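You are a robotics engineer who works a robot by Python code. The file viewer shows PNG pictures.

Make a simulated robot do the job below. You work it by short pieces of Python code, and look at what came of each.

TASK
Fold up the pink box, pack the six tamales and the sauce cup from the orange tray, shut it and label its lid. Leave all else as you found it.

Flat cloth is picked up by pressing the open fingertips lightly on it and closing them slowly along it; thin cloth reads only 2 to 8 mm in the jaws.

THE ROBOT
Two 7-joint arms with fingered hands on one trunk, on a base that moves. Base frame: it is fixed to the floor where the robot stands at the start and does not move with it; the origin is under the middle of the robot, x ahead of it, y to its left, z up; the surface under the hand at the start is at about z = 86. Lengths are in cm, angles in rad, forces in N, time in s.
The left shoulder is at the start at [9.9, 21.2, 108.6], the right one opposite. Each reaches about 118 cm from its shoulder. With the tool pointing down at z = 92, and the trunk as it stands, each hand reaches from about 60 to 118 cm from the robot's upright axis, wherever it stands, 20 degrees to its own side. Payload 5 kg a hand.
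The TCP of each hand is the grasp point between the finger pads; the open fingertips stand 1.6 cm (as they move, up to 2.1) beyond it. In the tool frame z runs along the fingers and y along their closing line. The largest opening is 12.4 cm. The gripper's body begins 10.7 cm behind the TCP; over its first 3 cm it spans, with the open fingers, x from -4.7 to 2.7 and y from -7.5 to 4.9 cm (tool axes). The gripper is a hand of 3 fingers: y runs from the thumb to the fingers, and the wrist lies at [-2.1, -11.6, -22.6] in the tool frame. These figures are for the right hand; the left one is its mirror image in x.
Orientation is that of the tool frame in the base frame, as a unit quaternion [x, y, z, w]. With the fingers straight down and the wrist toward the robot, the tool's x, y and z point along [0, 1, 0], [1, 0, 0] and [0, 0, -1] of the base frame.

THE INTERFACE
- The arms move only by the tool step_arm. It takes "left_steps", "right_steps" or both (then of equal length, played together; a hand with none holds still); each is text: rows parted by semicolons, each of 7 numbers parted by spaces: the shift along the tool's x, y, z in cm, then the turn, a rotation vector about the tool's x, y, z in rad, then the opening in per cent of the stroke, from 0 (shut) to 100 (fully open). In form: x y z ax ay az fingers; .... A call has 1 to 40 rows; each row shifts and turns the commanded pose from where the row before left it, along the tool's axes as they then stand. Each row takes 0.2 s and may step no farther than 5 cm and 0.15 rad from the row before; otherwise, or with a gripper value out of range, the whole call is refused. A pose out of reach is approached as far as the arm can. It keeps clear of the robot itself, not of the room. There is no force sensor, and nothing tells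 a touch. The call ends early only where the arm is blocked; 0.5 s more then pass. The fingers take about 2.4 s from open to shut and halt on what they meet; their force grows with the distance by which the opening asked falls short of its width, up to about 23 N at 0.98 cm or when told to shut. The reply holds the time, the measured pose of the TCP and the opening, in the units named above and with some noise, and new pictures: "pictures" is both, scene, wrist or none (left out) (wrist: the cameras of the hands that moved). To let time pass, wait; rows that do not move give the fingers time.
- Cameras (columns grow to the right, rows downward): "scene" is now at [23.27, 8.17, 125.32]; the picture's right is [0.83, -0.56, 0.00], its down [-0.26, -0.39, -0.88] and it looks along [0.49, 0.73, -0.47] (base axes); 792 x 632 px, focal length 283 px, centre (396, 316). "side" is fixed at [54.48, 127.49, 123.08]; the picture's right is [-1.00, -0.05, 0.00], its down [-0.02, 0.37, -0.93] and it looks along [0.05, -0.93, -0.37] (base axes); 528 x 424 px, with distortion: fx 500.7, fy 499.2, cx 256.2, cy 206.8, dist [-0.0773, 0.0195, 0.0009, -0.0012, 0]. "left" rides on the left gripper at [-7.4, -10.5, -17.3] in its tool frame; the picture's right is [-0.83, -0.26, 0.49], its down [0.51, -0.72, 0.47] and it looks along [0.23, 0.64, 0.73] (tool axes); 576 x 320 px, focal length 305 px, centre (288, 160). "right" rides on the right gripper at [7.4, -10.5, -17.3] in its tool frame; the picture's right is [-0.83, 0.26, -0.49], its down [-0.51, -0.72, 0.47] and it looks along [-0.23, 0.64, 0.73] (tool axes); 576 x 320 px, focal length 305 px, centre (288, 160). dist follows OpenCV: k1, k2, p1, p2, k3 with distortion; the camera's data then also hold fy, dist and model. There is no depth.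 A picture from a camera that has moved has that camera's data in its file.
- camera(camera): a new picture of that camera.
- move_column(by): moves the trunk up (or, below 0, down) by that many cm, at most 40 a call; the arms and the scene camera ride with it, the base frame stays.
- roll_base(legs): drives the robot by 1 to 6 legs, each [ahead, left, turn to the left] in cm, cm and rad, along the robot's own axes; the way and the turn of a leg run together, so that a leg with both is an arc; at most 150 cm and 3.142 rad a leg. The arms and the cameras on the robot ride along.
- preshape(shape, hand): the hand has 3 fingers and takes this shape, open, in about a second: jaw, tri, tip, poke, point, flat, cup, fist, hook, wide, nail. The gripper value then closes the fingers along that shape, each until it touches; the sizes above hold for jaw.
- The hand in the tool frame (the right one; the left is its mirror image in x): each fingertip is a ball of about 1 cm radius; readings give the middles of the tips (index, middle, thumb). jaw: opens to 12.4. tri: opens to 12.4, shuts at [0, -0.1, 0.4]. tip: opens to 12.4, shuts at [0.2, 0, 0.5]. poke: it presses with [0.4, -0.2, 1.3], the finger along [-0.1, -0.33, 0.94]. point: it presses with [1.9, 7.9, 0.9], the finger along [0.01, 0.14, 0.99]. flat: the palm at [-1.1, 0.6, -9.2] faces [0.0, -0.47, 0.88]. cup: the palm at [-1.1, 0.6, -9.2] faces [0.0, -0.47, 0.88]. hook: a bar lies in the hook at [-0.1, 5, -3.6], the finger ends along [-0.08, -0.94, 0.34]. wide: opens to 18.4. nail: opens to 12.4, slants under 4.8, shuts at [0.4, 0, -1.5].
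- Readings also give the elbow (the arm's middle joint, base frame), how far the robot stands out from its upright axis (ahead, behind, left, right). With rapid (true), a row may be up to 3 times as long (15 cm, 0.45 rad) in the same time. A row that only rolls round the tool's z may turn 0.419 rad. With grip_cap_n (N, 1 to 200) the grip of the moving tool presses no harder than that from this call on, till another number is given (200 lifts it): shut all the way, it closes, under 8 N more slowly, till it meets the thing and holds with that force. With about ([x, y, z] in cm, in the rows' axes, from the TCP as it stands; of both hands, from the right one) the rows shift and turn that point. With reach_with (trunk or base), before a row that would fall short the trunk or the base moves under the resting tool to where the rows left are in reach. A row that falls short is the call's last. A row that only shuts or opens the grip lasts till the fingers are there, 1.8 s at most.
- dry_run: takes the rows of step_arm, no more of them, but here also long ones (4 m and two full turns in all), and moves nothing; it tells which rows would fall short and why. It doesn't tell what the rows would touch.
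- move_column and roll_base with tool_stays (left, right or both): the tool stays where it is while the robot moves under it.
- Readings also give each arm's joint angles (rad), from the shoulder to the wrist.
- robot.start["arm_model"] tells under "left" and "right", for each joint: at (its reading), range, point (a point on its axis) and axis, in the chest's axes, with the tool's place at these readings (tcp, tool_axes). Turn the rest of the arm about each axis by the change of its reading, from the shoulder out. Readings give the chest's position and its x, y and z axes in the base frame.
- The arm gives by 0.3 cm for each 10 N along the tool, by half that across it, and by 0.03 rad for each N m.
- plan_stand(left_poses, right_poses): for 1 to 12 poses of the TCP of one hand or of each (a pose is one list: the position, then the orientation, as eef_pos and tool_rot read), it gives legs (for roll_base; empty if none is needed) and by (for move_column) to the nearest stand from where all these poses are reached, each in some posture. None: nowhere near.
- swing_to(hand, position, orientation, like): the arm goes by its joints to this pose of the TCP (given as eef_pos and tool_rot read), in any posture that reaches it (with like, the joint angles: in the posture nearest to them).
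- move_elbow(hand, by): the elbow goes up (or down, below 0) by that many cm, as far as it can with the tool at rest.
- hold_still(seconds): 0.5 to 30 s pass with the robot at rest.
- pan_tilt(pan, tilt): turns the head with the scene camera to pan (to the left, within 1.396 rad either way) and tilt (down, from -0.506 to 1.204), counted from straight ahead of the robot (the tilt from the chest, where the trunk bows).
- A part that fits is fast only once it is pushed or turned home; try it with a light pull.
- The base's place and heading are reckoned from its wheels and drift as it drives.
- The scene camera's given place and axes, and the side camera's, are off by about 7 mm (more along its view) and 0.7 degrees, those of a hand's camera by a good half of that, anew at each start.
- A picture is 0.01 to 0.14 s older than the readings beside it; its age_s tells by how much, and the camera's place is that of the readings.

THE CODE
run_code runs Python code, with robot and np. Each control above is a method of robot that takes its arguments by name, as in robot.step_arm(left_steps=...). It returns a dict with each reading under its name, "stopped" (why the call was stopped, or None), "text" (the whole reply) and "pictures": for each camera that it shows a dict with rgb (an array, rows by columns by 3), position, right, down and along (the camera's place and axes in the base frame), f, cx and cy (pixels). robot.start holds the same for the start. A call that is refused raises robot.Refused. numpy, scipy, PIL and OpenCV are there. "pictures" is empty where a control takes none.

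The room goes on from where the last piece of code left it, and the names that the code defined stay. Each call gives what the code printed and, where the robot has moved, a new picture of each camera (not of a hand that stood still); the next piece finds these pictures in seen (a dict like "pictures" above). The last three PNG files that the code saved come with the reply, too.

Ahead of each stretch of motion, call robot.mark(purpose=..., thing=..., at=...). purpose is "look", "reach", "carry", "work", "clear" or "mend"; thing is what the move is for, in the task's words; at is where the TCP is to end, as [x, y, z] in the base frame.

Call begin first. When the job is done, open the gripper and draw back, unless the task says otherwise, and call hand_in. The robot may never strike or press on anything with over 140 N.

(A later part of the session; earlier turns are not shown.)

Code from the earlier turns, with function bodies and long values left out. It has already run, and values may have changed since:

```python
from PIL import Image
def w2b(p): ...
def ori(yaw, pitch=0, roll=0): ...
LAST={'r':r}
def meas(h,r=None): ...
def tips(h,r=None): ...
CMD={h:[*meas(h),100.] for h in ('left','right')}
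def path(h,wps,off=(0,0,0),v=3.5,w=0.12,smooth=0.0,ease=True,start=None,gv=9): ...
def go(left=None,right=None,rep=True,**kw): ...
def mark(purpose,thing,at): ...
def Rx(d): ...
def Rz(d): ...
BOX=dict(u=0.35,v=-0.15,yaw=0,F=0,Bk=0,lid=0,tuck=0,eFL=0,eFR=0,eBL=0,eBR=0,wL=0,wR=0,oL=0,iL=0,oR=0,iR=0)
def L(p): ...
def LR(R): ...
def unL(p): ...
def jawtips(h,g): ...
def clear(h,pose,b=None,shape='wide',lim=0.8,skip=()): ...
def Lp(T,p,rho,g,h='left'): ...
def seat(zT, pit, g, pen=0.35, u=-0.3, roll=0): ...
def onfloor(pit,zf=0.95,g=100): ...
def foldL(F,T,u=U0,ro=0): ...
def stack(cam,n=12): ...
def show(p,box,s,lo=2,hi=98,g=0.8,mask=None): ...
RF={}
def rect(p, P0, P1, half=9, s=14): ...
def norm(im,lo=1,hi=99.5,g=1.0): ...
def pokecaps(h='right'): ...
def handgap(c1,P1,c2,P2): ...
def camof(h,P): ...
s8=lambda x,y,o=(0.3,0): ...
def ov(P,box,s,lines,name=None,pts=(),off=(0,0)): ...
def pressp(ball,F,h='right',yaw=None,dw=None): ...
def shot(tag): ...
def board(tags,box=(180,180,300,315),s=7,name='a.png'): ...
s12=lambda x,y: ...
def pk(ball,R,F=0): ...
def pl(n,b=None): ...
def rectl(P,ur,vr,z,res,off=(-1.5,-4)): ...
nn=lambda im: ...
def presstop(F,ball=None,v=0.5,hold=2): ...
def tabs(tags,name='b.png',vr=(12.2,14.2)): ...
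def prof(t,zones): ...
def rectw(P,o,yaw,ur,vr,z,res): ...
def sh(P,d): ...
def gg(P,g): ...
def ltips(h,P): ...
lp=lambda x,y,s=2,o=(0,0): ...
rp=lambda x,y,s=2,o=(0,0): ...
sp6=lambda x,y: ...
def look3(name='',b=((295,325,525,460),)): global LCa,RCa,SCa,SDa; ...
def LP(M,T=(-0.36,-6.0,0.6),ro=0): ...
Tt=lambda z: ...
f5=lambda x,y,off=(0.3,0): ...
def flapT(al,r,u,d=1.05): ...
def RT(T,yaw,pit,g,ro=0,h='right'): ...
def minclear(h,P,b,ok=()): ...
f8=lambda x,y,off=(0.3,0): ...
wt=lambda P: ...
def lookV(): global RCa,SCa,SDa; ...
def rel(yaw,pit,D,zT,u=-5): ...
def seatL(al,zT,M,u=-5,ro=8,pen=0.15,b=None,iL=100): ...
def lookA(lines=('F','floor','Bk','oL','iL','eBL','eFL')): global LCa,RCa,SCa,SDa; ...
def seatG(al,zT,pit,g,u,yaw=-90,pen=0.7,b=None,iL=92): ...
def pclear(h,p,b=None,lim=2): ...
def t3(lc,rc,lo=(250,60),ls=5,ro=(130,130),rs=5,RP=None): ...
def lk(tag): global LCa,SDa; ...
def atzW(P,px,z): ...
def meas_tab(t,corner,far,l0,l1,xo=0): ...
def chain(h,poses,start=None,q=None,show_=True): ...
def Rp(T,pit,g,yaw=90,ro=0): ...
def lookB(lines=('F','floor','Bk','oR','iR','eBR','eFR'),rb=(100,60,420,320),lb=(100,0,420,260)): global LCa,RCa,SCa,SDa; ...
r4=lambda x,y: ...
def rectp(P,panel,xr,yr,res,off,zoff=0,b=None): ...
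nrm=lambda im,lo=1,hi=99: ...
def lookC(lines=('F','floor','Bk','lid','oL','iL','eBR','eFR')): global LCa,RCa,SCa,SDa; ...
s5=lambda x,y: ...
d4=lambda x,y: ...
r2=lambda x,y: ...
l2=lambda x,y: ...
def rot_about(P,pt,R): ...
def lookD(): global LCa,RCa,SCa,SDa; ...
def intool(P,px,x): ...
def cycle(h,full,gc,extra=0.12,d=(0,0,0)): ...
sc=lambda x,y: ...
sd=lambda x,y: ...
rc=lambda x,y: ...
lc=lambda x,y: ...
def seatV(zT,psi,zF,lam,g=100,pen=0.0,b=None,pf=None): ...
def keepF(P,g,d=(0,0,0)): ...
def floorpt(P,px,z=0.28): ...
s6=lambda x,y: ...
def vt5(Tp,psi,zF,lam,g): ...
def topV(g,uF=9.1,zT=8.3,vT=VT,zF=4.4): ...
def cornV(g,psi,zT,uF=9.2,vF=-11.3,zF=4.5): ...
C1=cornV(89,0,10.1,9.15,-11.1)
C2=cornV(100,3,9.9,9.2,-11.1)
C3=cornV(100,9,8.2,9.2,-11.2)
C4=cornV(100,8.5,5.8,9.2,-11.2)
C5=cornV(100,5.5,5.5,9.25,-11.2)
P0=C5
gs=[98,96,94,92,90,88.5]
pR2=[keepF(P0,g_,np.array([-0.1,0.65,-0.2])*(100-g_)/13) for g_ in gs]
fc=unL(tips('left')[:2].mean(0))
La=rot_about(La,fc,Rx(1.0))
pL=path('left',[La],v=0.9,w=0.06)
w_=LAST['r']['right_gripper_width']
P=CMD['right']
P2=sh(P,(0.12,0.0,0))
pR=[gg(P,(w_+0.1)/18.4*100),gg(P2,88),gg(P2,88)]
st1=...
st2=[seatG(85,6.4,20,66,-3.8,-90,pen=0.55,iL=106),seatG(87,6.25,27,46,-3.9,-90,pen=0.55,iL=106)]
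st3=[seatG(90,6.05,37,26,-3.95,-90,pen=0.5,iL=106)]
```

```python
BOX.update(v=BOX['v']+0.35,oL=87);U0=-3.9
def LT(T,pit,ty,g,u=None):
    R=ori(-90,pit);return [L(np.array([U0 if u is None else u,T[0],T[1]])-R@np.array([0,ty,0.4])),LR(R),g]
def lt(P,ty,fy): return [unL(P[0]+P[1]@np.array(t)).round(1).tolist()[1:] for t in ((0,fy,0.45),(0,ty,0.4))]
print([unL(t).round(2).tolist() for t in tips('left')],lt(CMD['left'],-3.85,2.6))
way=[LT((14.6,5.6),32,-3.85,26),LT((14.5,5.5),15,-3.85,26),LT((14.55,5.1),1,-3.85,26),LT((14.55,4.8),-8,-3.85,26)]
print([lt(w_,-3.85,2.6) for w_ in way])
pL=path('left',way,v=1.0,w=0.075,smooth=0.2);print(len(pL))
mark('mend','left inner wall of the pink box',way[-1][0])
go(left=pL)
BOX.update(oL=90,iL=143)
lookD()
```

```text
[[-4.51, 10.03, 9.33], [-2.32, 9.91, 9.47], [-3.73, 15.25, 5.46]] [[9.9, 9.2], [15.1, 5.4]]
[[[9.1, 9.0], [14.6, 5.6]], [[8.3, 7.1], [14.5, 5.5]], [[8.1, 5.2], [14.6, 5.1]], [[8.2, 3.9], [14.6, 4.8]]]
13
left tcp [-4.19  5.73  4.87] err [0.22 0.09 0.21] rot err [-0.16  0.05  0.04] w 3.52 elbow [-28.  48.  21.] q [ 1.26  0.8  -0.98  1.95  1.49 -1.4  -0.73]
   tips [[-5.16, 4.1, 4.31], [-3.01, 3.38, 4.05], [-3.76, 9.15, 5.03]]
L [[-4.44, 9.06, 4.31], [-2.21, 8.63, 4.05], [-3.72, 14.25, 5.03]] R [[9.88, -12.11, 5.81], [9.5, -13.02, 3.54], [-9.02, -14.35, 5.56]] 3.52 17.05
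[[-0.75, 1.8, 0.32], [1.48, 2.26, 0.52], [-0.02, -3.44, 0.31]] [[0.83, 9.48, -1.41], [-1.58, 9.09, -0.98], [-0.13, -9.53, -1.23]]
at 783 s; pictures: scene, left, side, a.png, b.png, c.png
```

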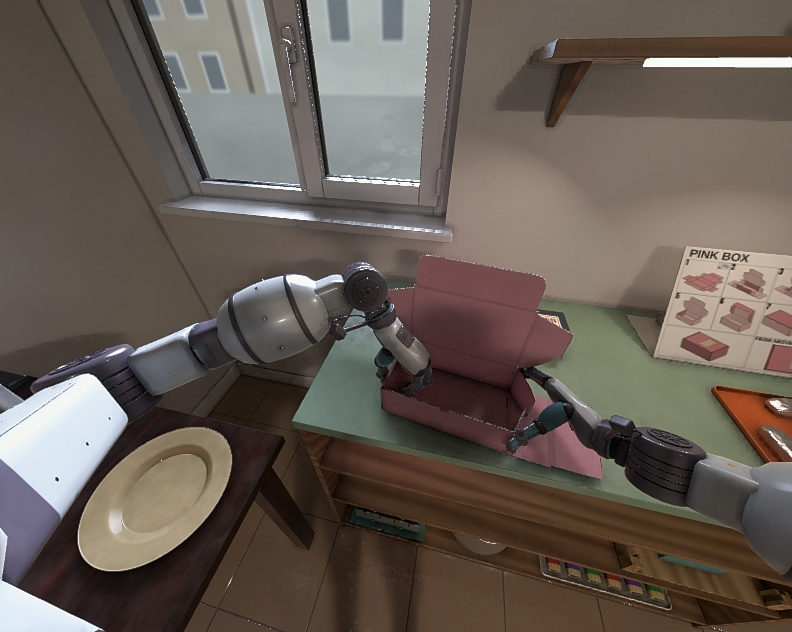

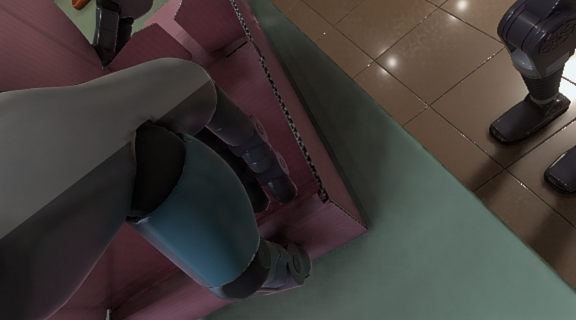

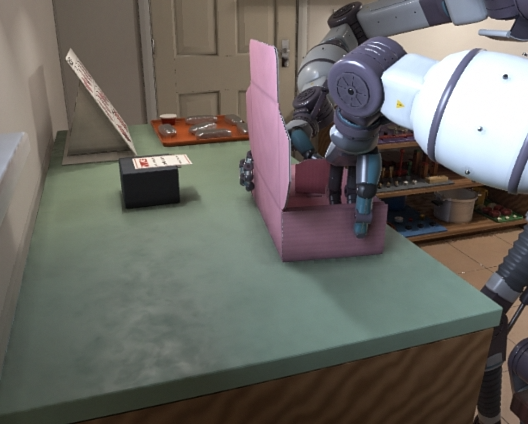

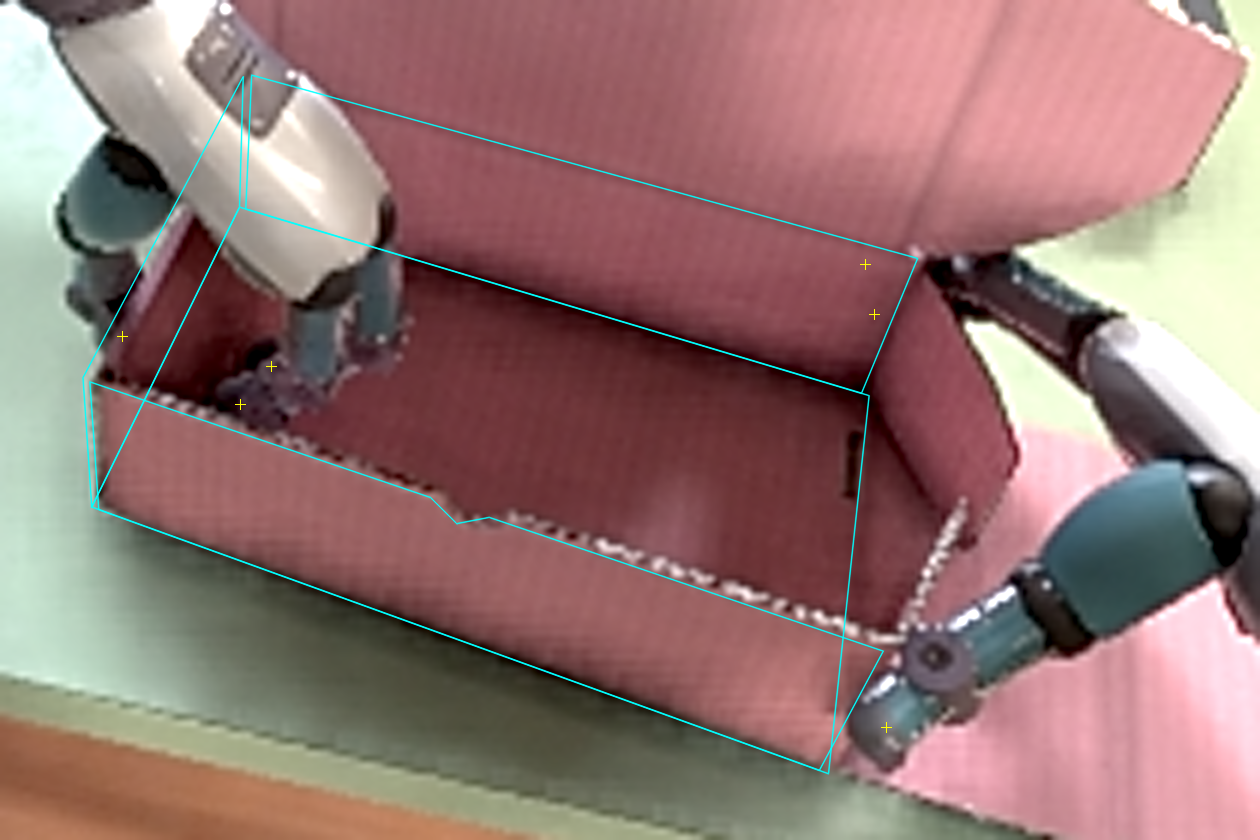

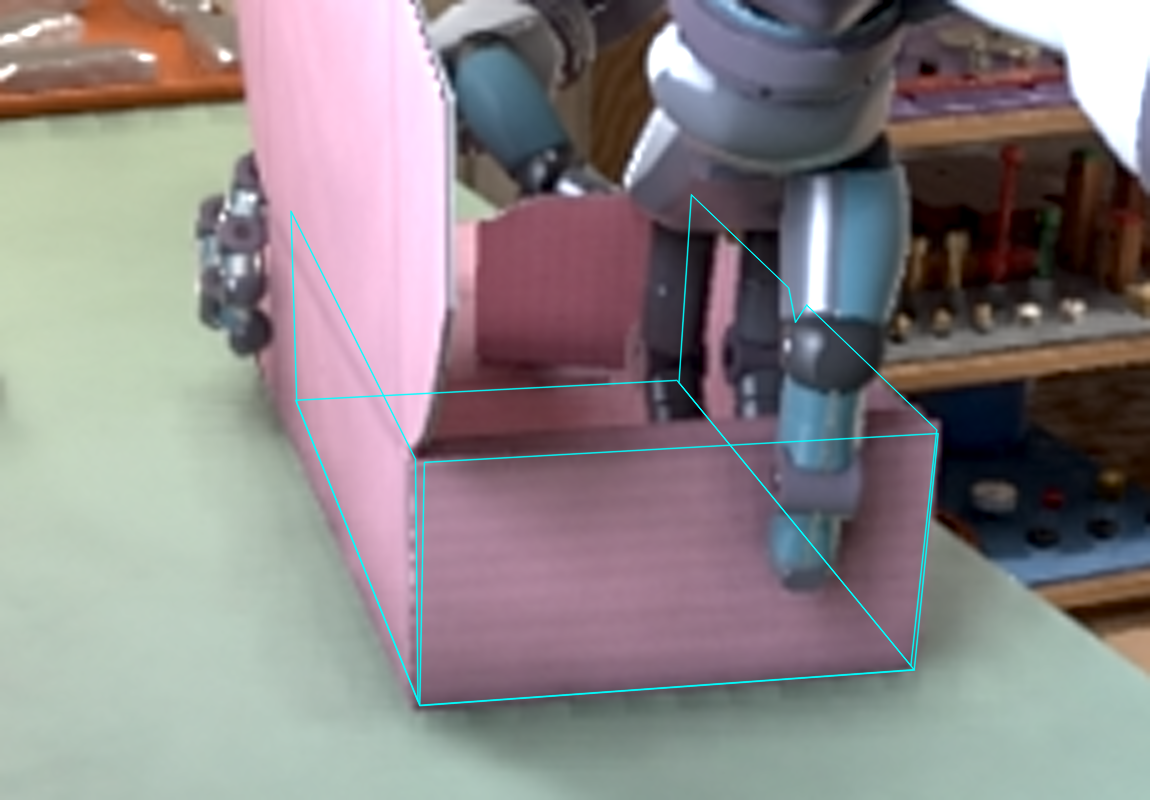

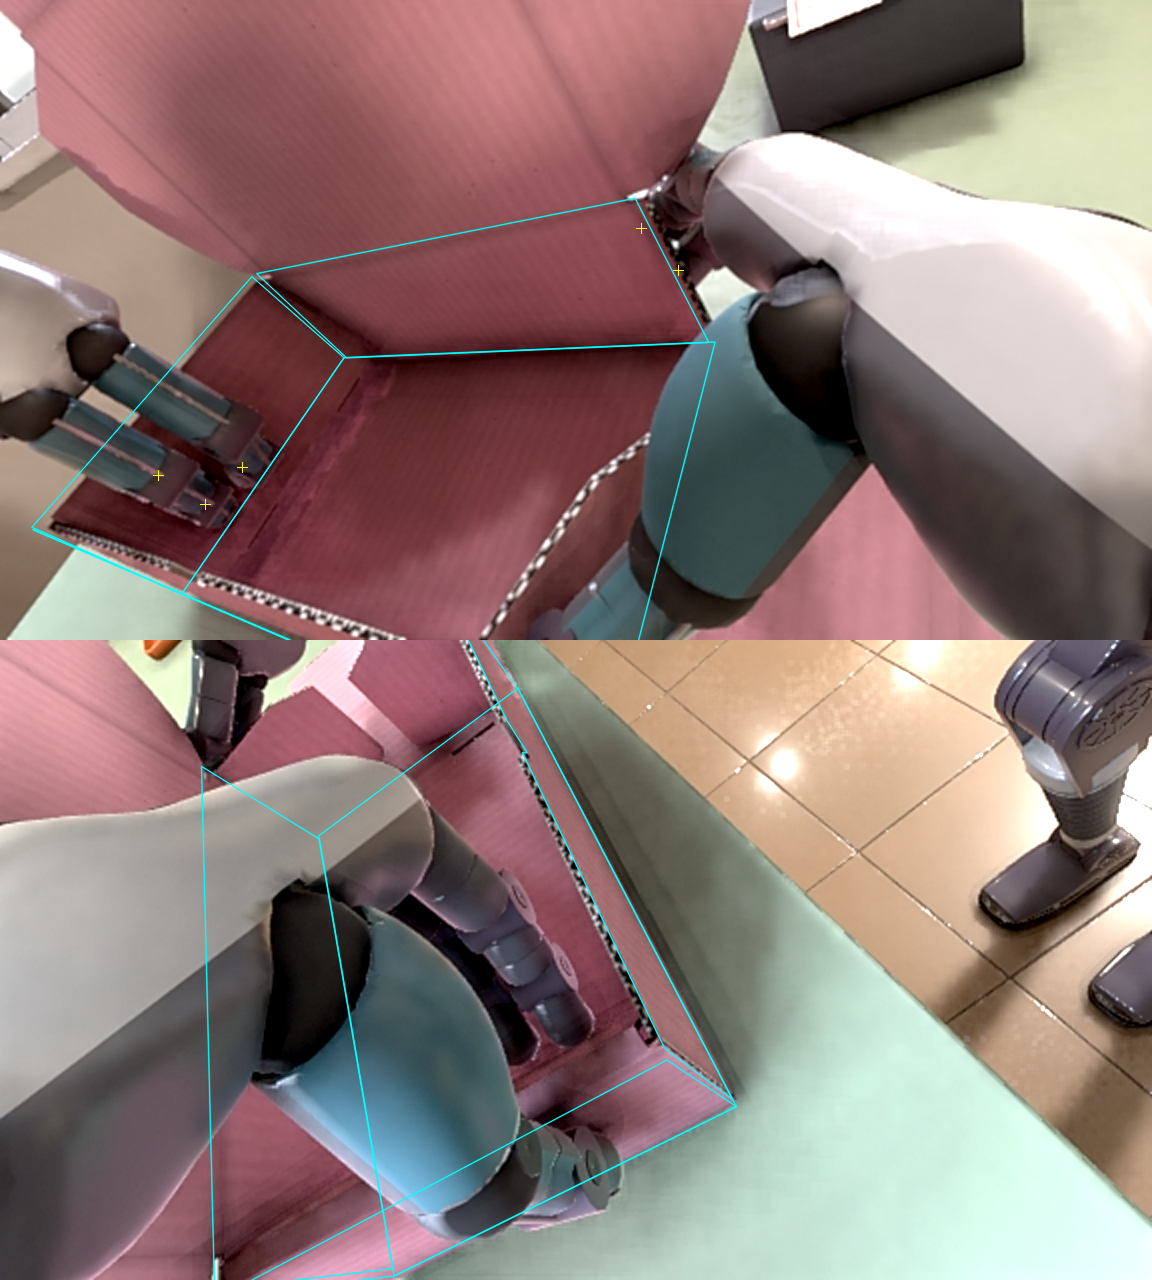

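```python
BOX.update(v=BOX['v']-0.6);print([unL(t).round(2).tolist() for t in tips('left')],unL(CMD['left'][0]).round(2),unL(meas('left')[0]).round(2))
def LN(vT,zT,pit,g): return Lp((U0,vT,zT),pit,0,g)
a0=LN(14.8,4.7,-8,30);print(unL(a0[0]).round(2))
mid=[(CMD['left'][0]+a0[0])/2,a0[1],30]
ps=[mid,a0]+path('left',[LN(14.8,4.1,-8,22),LN(14.8,3.6,-8,15)],v=0.5,gv=3.2,start=a0,ease=False);print([round(p[2],1) for p in ps])
mark('mend','pink box: press the left inner wall out against the ears',ps[-1][0])
go(left=ps+[ps[-1]])
BOX.update(iL=170)
lookD()
```

```text
[[-4.52, 9.65, 4.31], [-2.29, 9.23, 4.05], [-3.79, 14.84, 5.03]] [-3.98 11.28  4.66] [-3.77 11.39  4.87]
[-3.9  11.83  4.69]
[30, 30, 27.0, 24.0, 21.0, 18.0, 15.0]
left tcp [-3.98  7.14  4.02] err [0.16 0.06 0.31] rot err [-0.05  0.02  0.04] w 1.83 elbow [-30.  49.  21.] q [ 1.25  0.82 -0.97  1.94  1.49 -1.39 -0.76]
   tips [[-4.96, 6.42, 3.7], [-2.68, 5.57, 3.53], [-3.75, 9.09, 4.15]]
L [[-4.62, 11.98, 3.7], [-2.25, 11.44, 3.53], [-3.77, 14.79, 4.15]] R [[9.74, -11.6, 5.75], [9.35, -12.43, 3.56], [-9.24, -13.66, 5.51]] 1.83 16.99
[[-0.87, 0.87, 0.2], [1.5, 1.43, 0.29], [-0.02, -1.97, 0.14]] [[0.74, 9.44, -1.39], [-1.56, 9.05, -0.94], [-0.14, -9.63, -1.1]]
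at 786 s; pictures: scene, left, side, a.png, b.png, c.png
```

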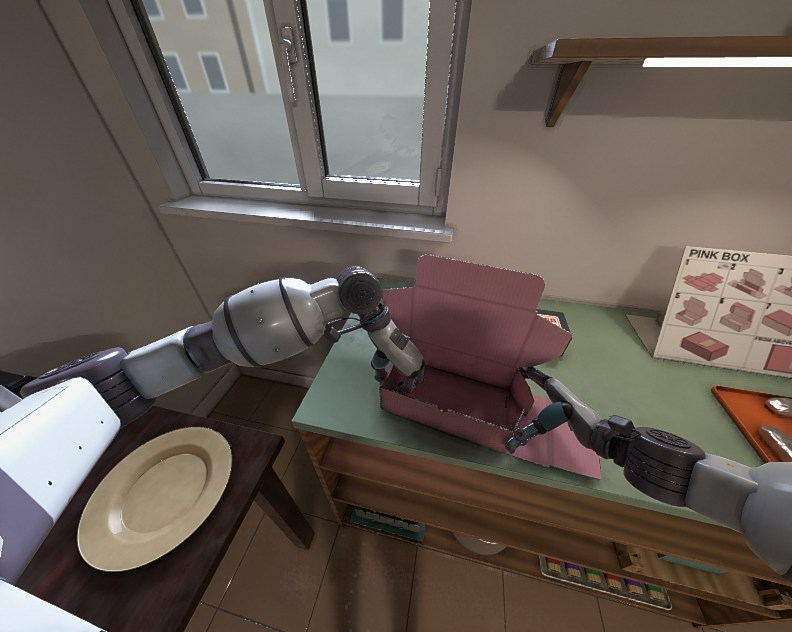

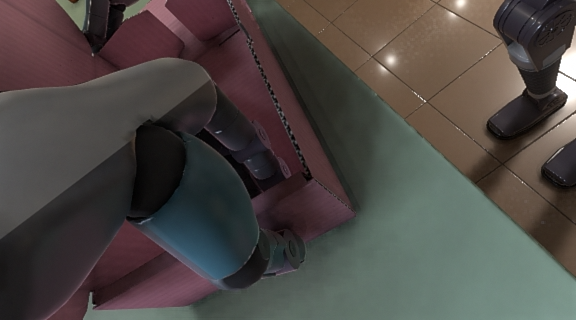

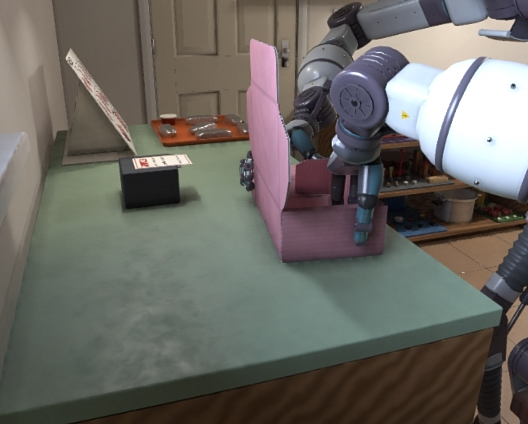

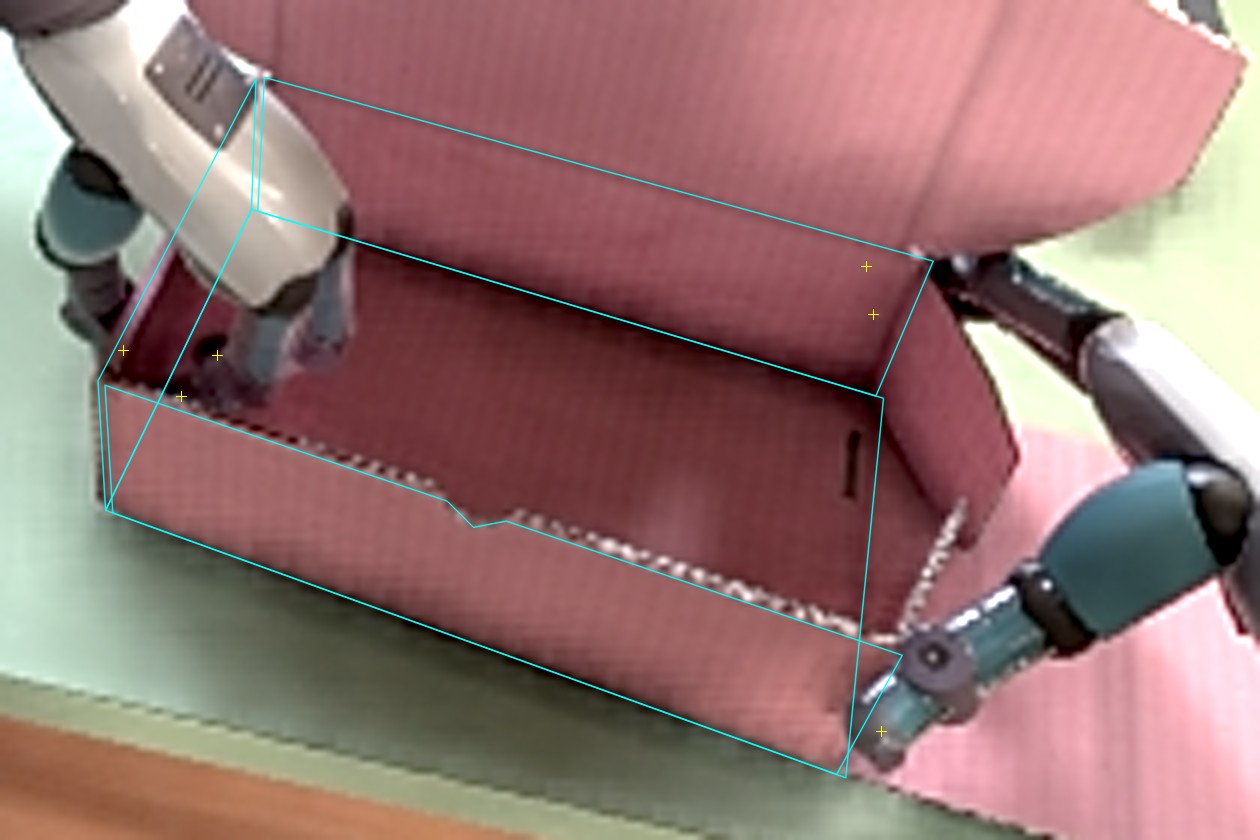

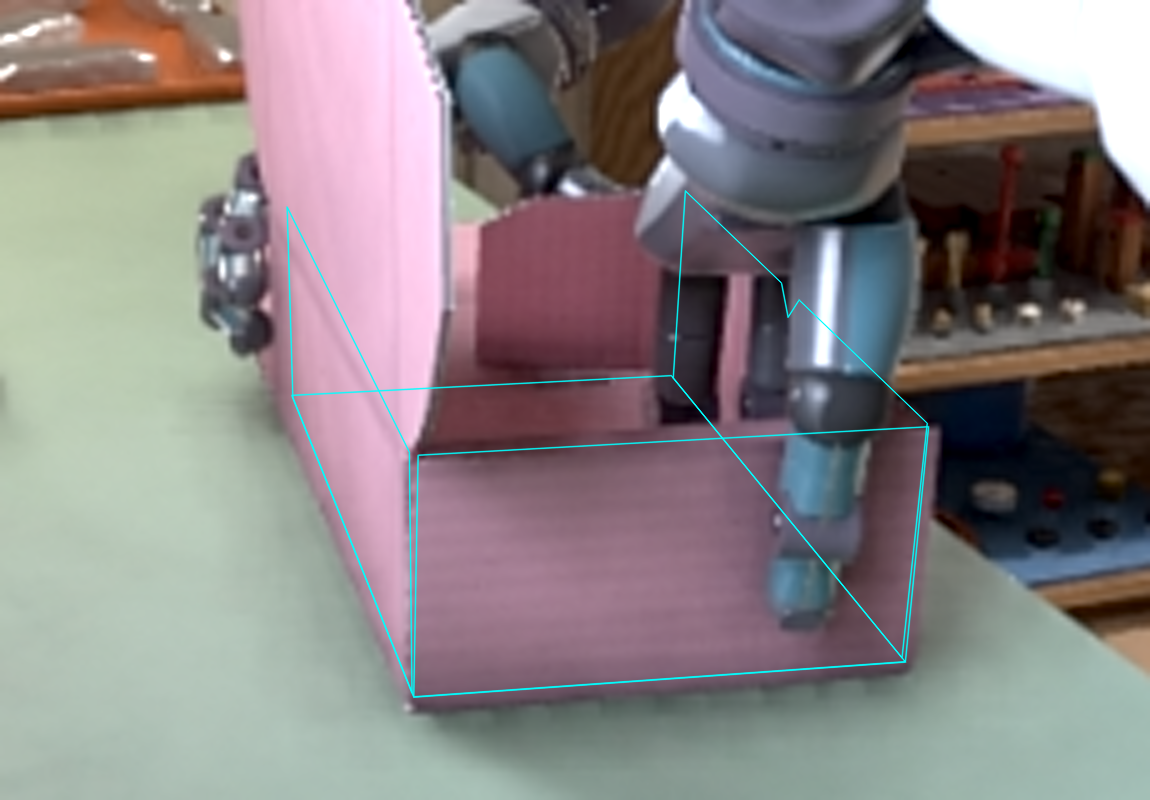

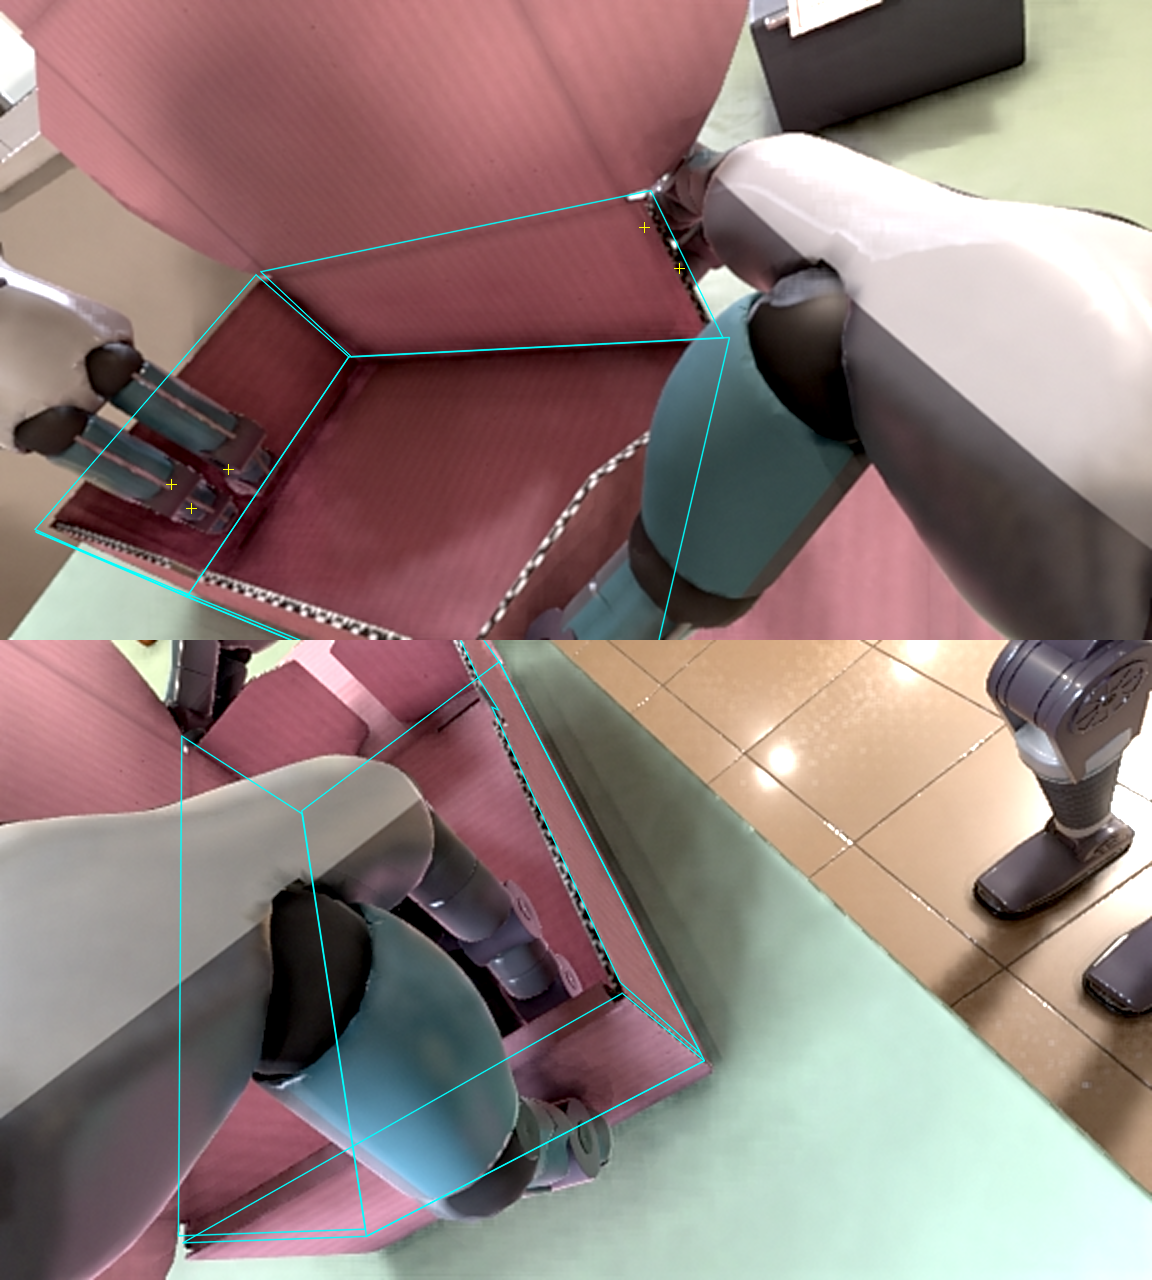

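```python
BOX.update(v=BOX['v']+0.2)
RF['n0']=stack('left',16);RF['n0']['r']=LAST['r'];RF['n0s']=stack('side',24)
ps=path('left',[LN(14.62,3.1,-8,10),LN(14.65,2.8,-8,6)],v=0.35,gv=3,ease=False);print([round(p[2],1) for p in ps],unL(CMD['left'][0]).round(2),unL(ps[-1][0]).round(2))
mark('mend','pink box: press the left inner wall out against the ears',ps[-1][0])
go(left=ps+[gg(ps[-1],0)]*2)
BOX.update(iL=179)
lookD()
RF['n1']=stack('left',16);RF['n1']['r']=LAST['r'];RF['n1s']=stack('side',24)
```

```text
[12.0, 9.0, 6.0] [-3.87 12.54  3.71] [-3.9  13.14  2.99]
left tcp [-4.1   7.69  3.38] err [-0.01  0.02  0.39] rot err [-0.16  0.04  0.16] w 0.89 elbow [-30.  49.  21.] q [ 1.24  0.83 -0.97  1.93  1.49 -1.38 -0.78]
   tips [[-4.9, 7.28, 3.0], [-2.59, 6.85, 3.06], [-3.82, 9.47, 3.31]]
L [[-4.65, 12.64, 3.0], [-2.3, 12.52, 3.06], [-3.87, 14.95, 3.31]] R [[9.83, -11.62, 5.82], [9.4, -12.51, 3.54], [-9.1, -13.71, 5.52]] 0.89 16.95
[[-0.74, 0.56, 0.31], [1.61, 0.68, 0.23], [0.05, -1.77, 0.31]] [[0.84, 9.48, -1.39], [-1.56, 9.05, -0.94], [-0.1, -9.54, -1.16]]
at 787 s; pictures: scene, left, side, a.png, b.png, c.png
```

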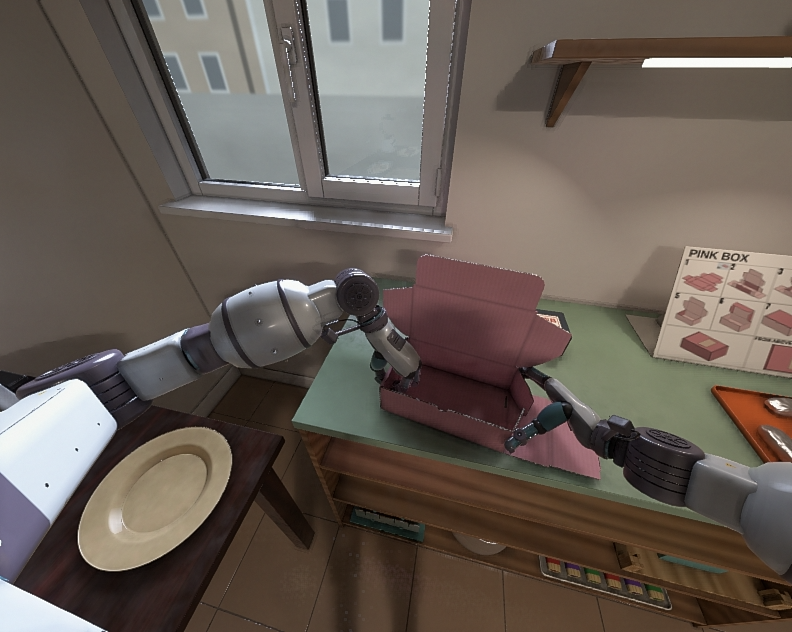

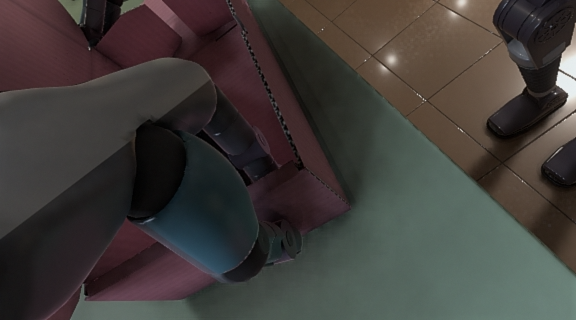

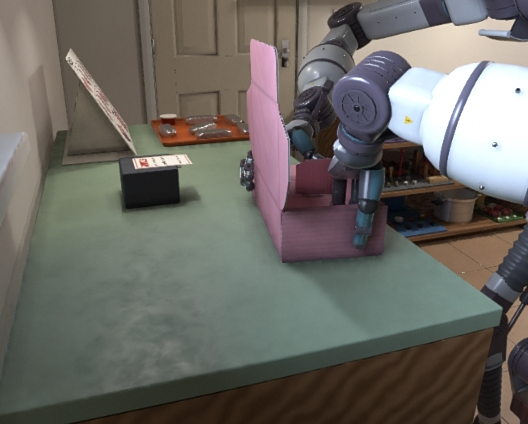

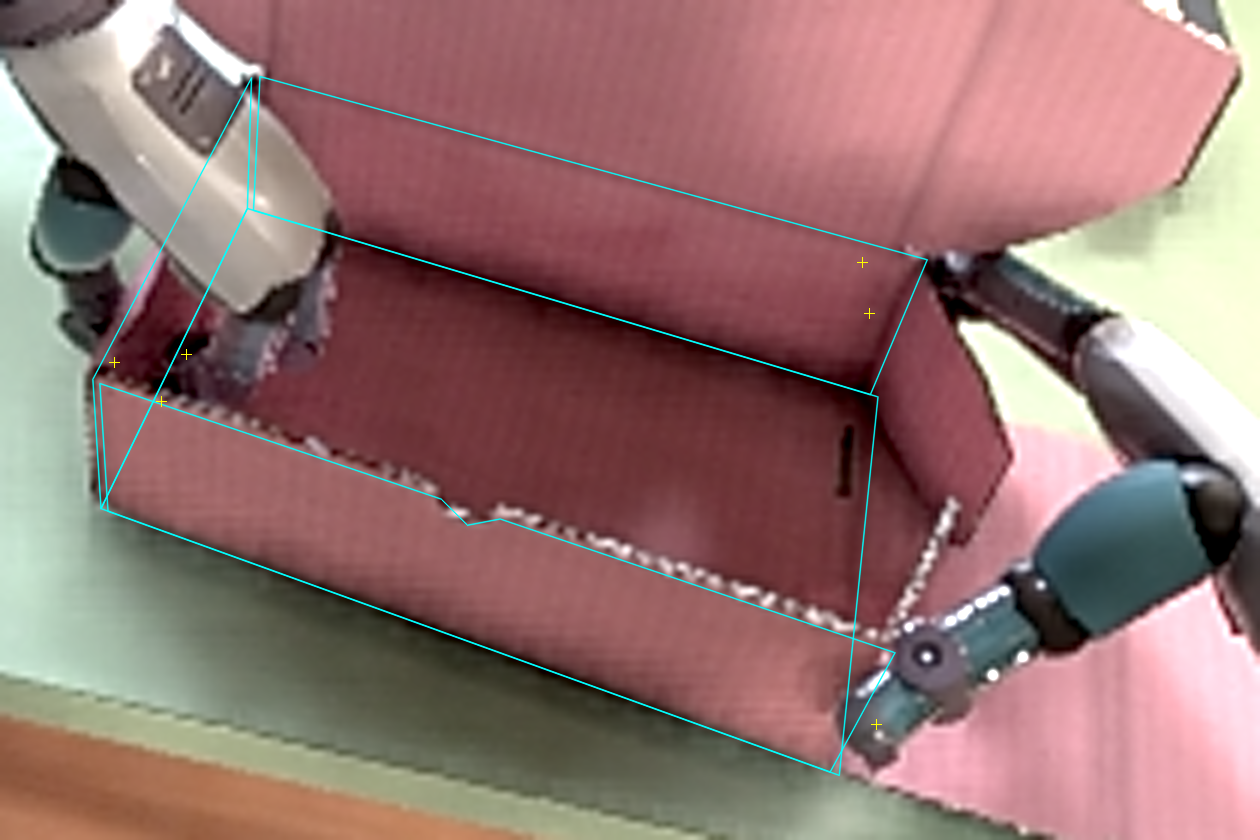

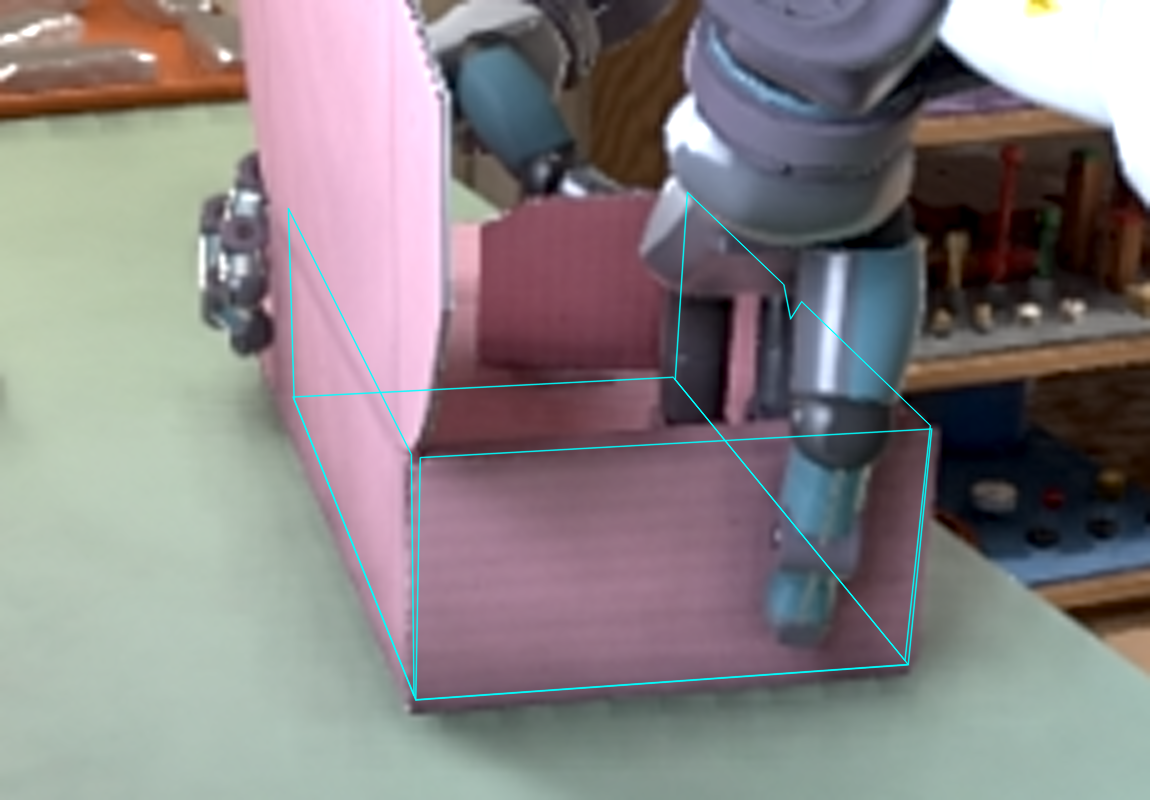

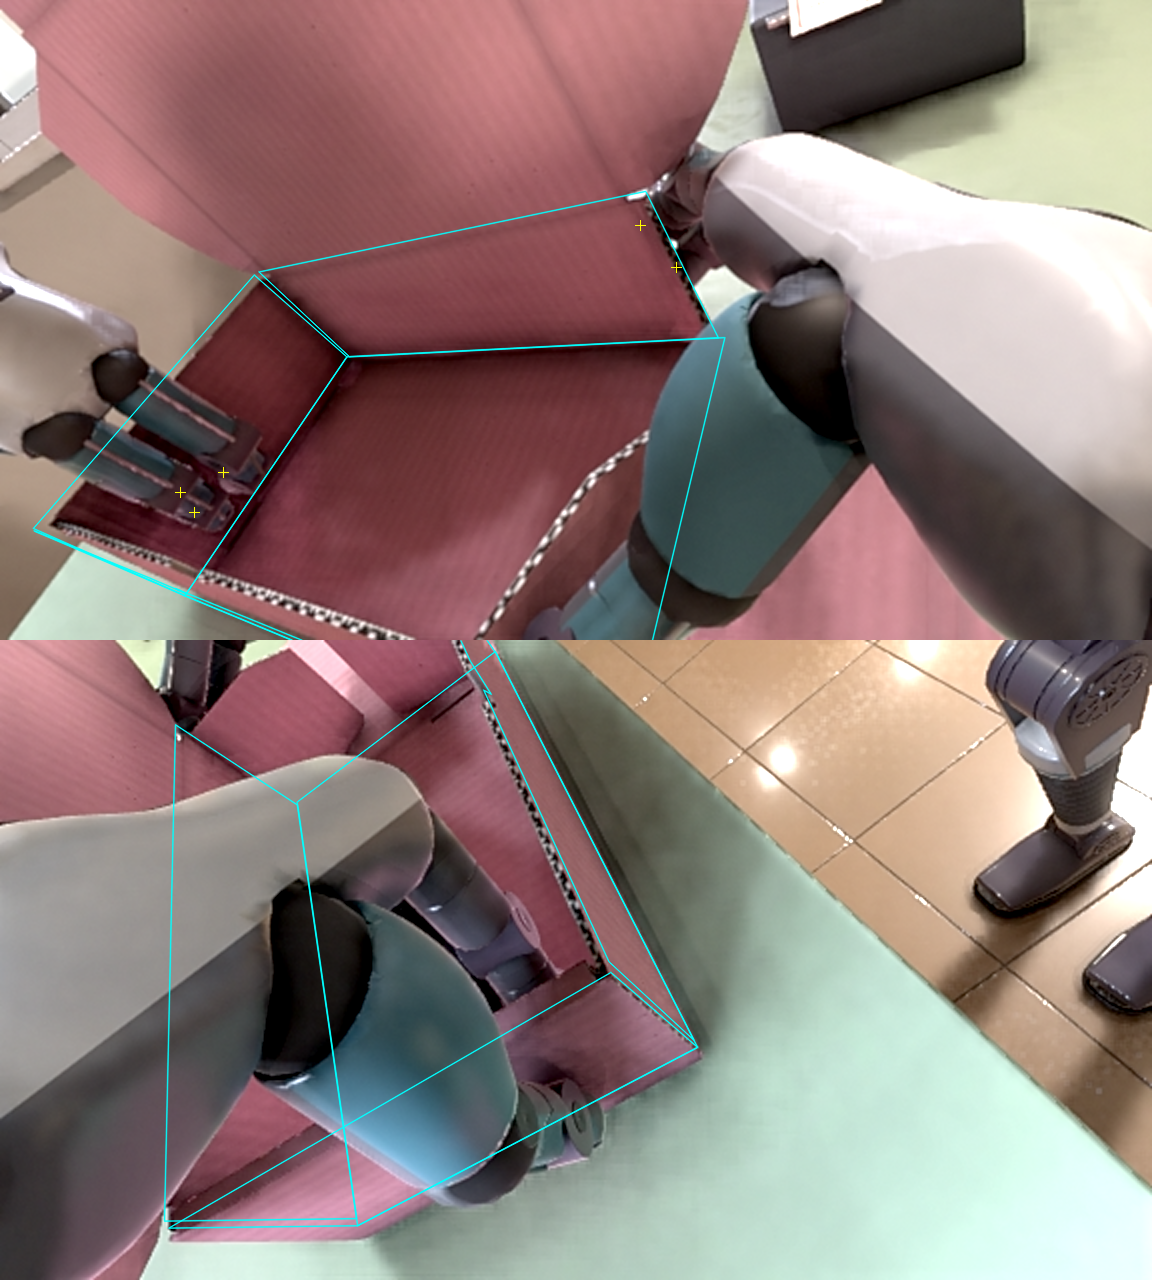

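```python
A=np.hstack([show(RF['n0'],(265,150,335,215),9,hi=98),show(RF['n1'],(260,140,330,205),9,hi=98)])
B=np.hstack([show(RF['n0'],(80,255,150,320),9,hi=98),show(RF['n1'],(72,247,142,312),9,hi=98)])
Image.fromarray(np.vstack([A,B])).save('a.png')
RCb=stack('right',30);RF['n1r']=RCb
Image.fromarray(show(RCb,(10,120,210,300),6,hi=92,g=0.7)).save('b.png')
Image.fromarray(np.vstack([show(RF['n0s'],(275,195,395,225),10,hi=98),show(RF['n1s'],(275,195,395,225),10,hi=98)])).save('c.png')
print(unL(w2b(RF['n1']['position'])),unL(w2b(RCb['position'])))
```

```text
[-11.07  20.99  21.91] [ -8.57 -23.64  20.1 ]
at 787 s; pictures: a.png, b.png, c.png
```

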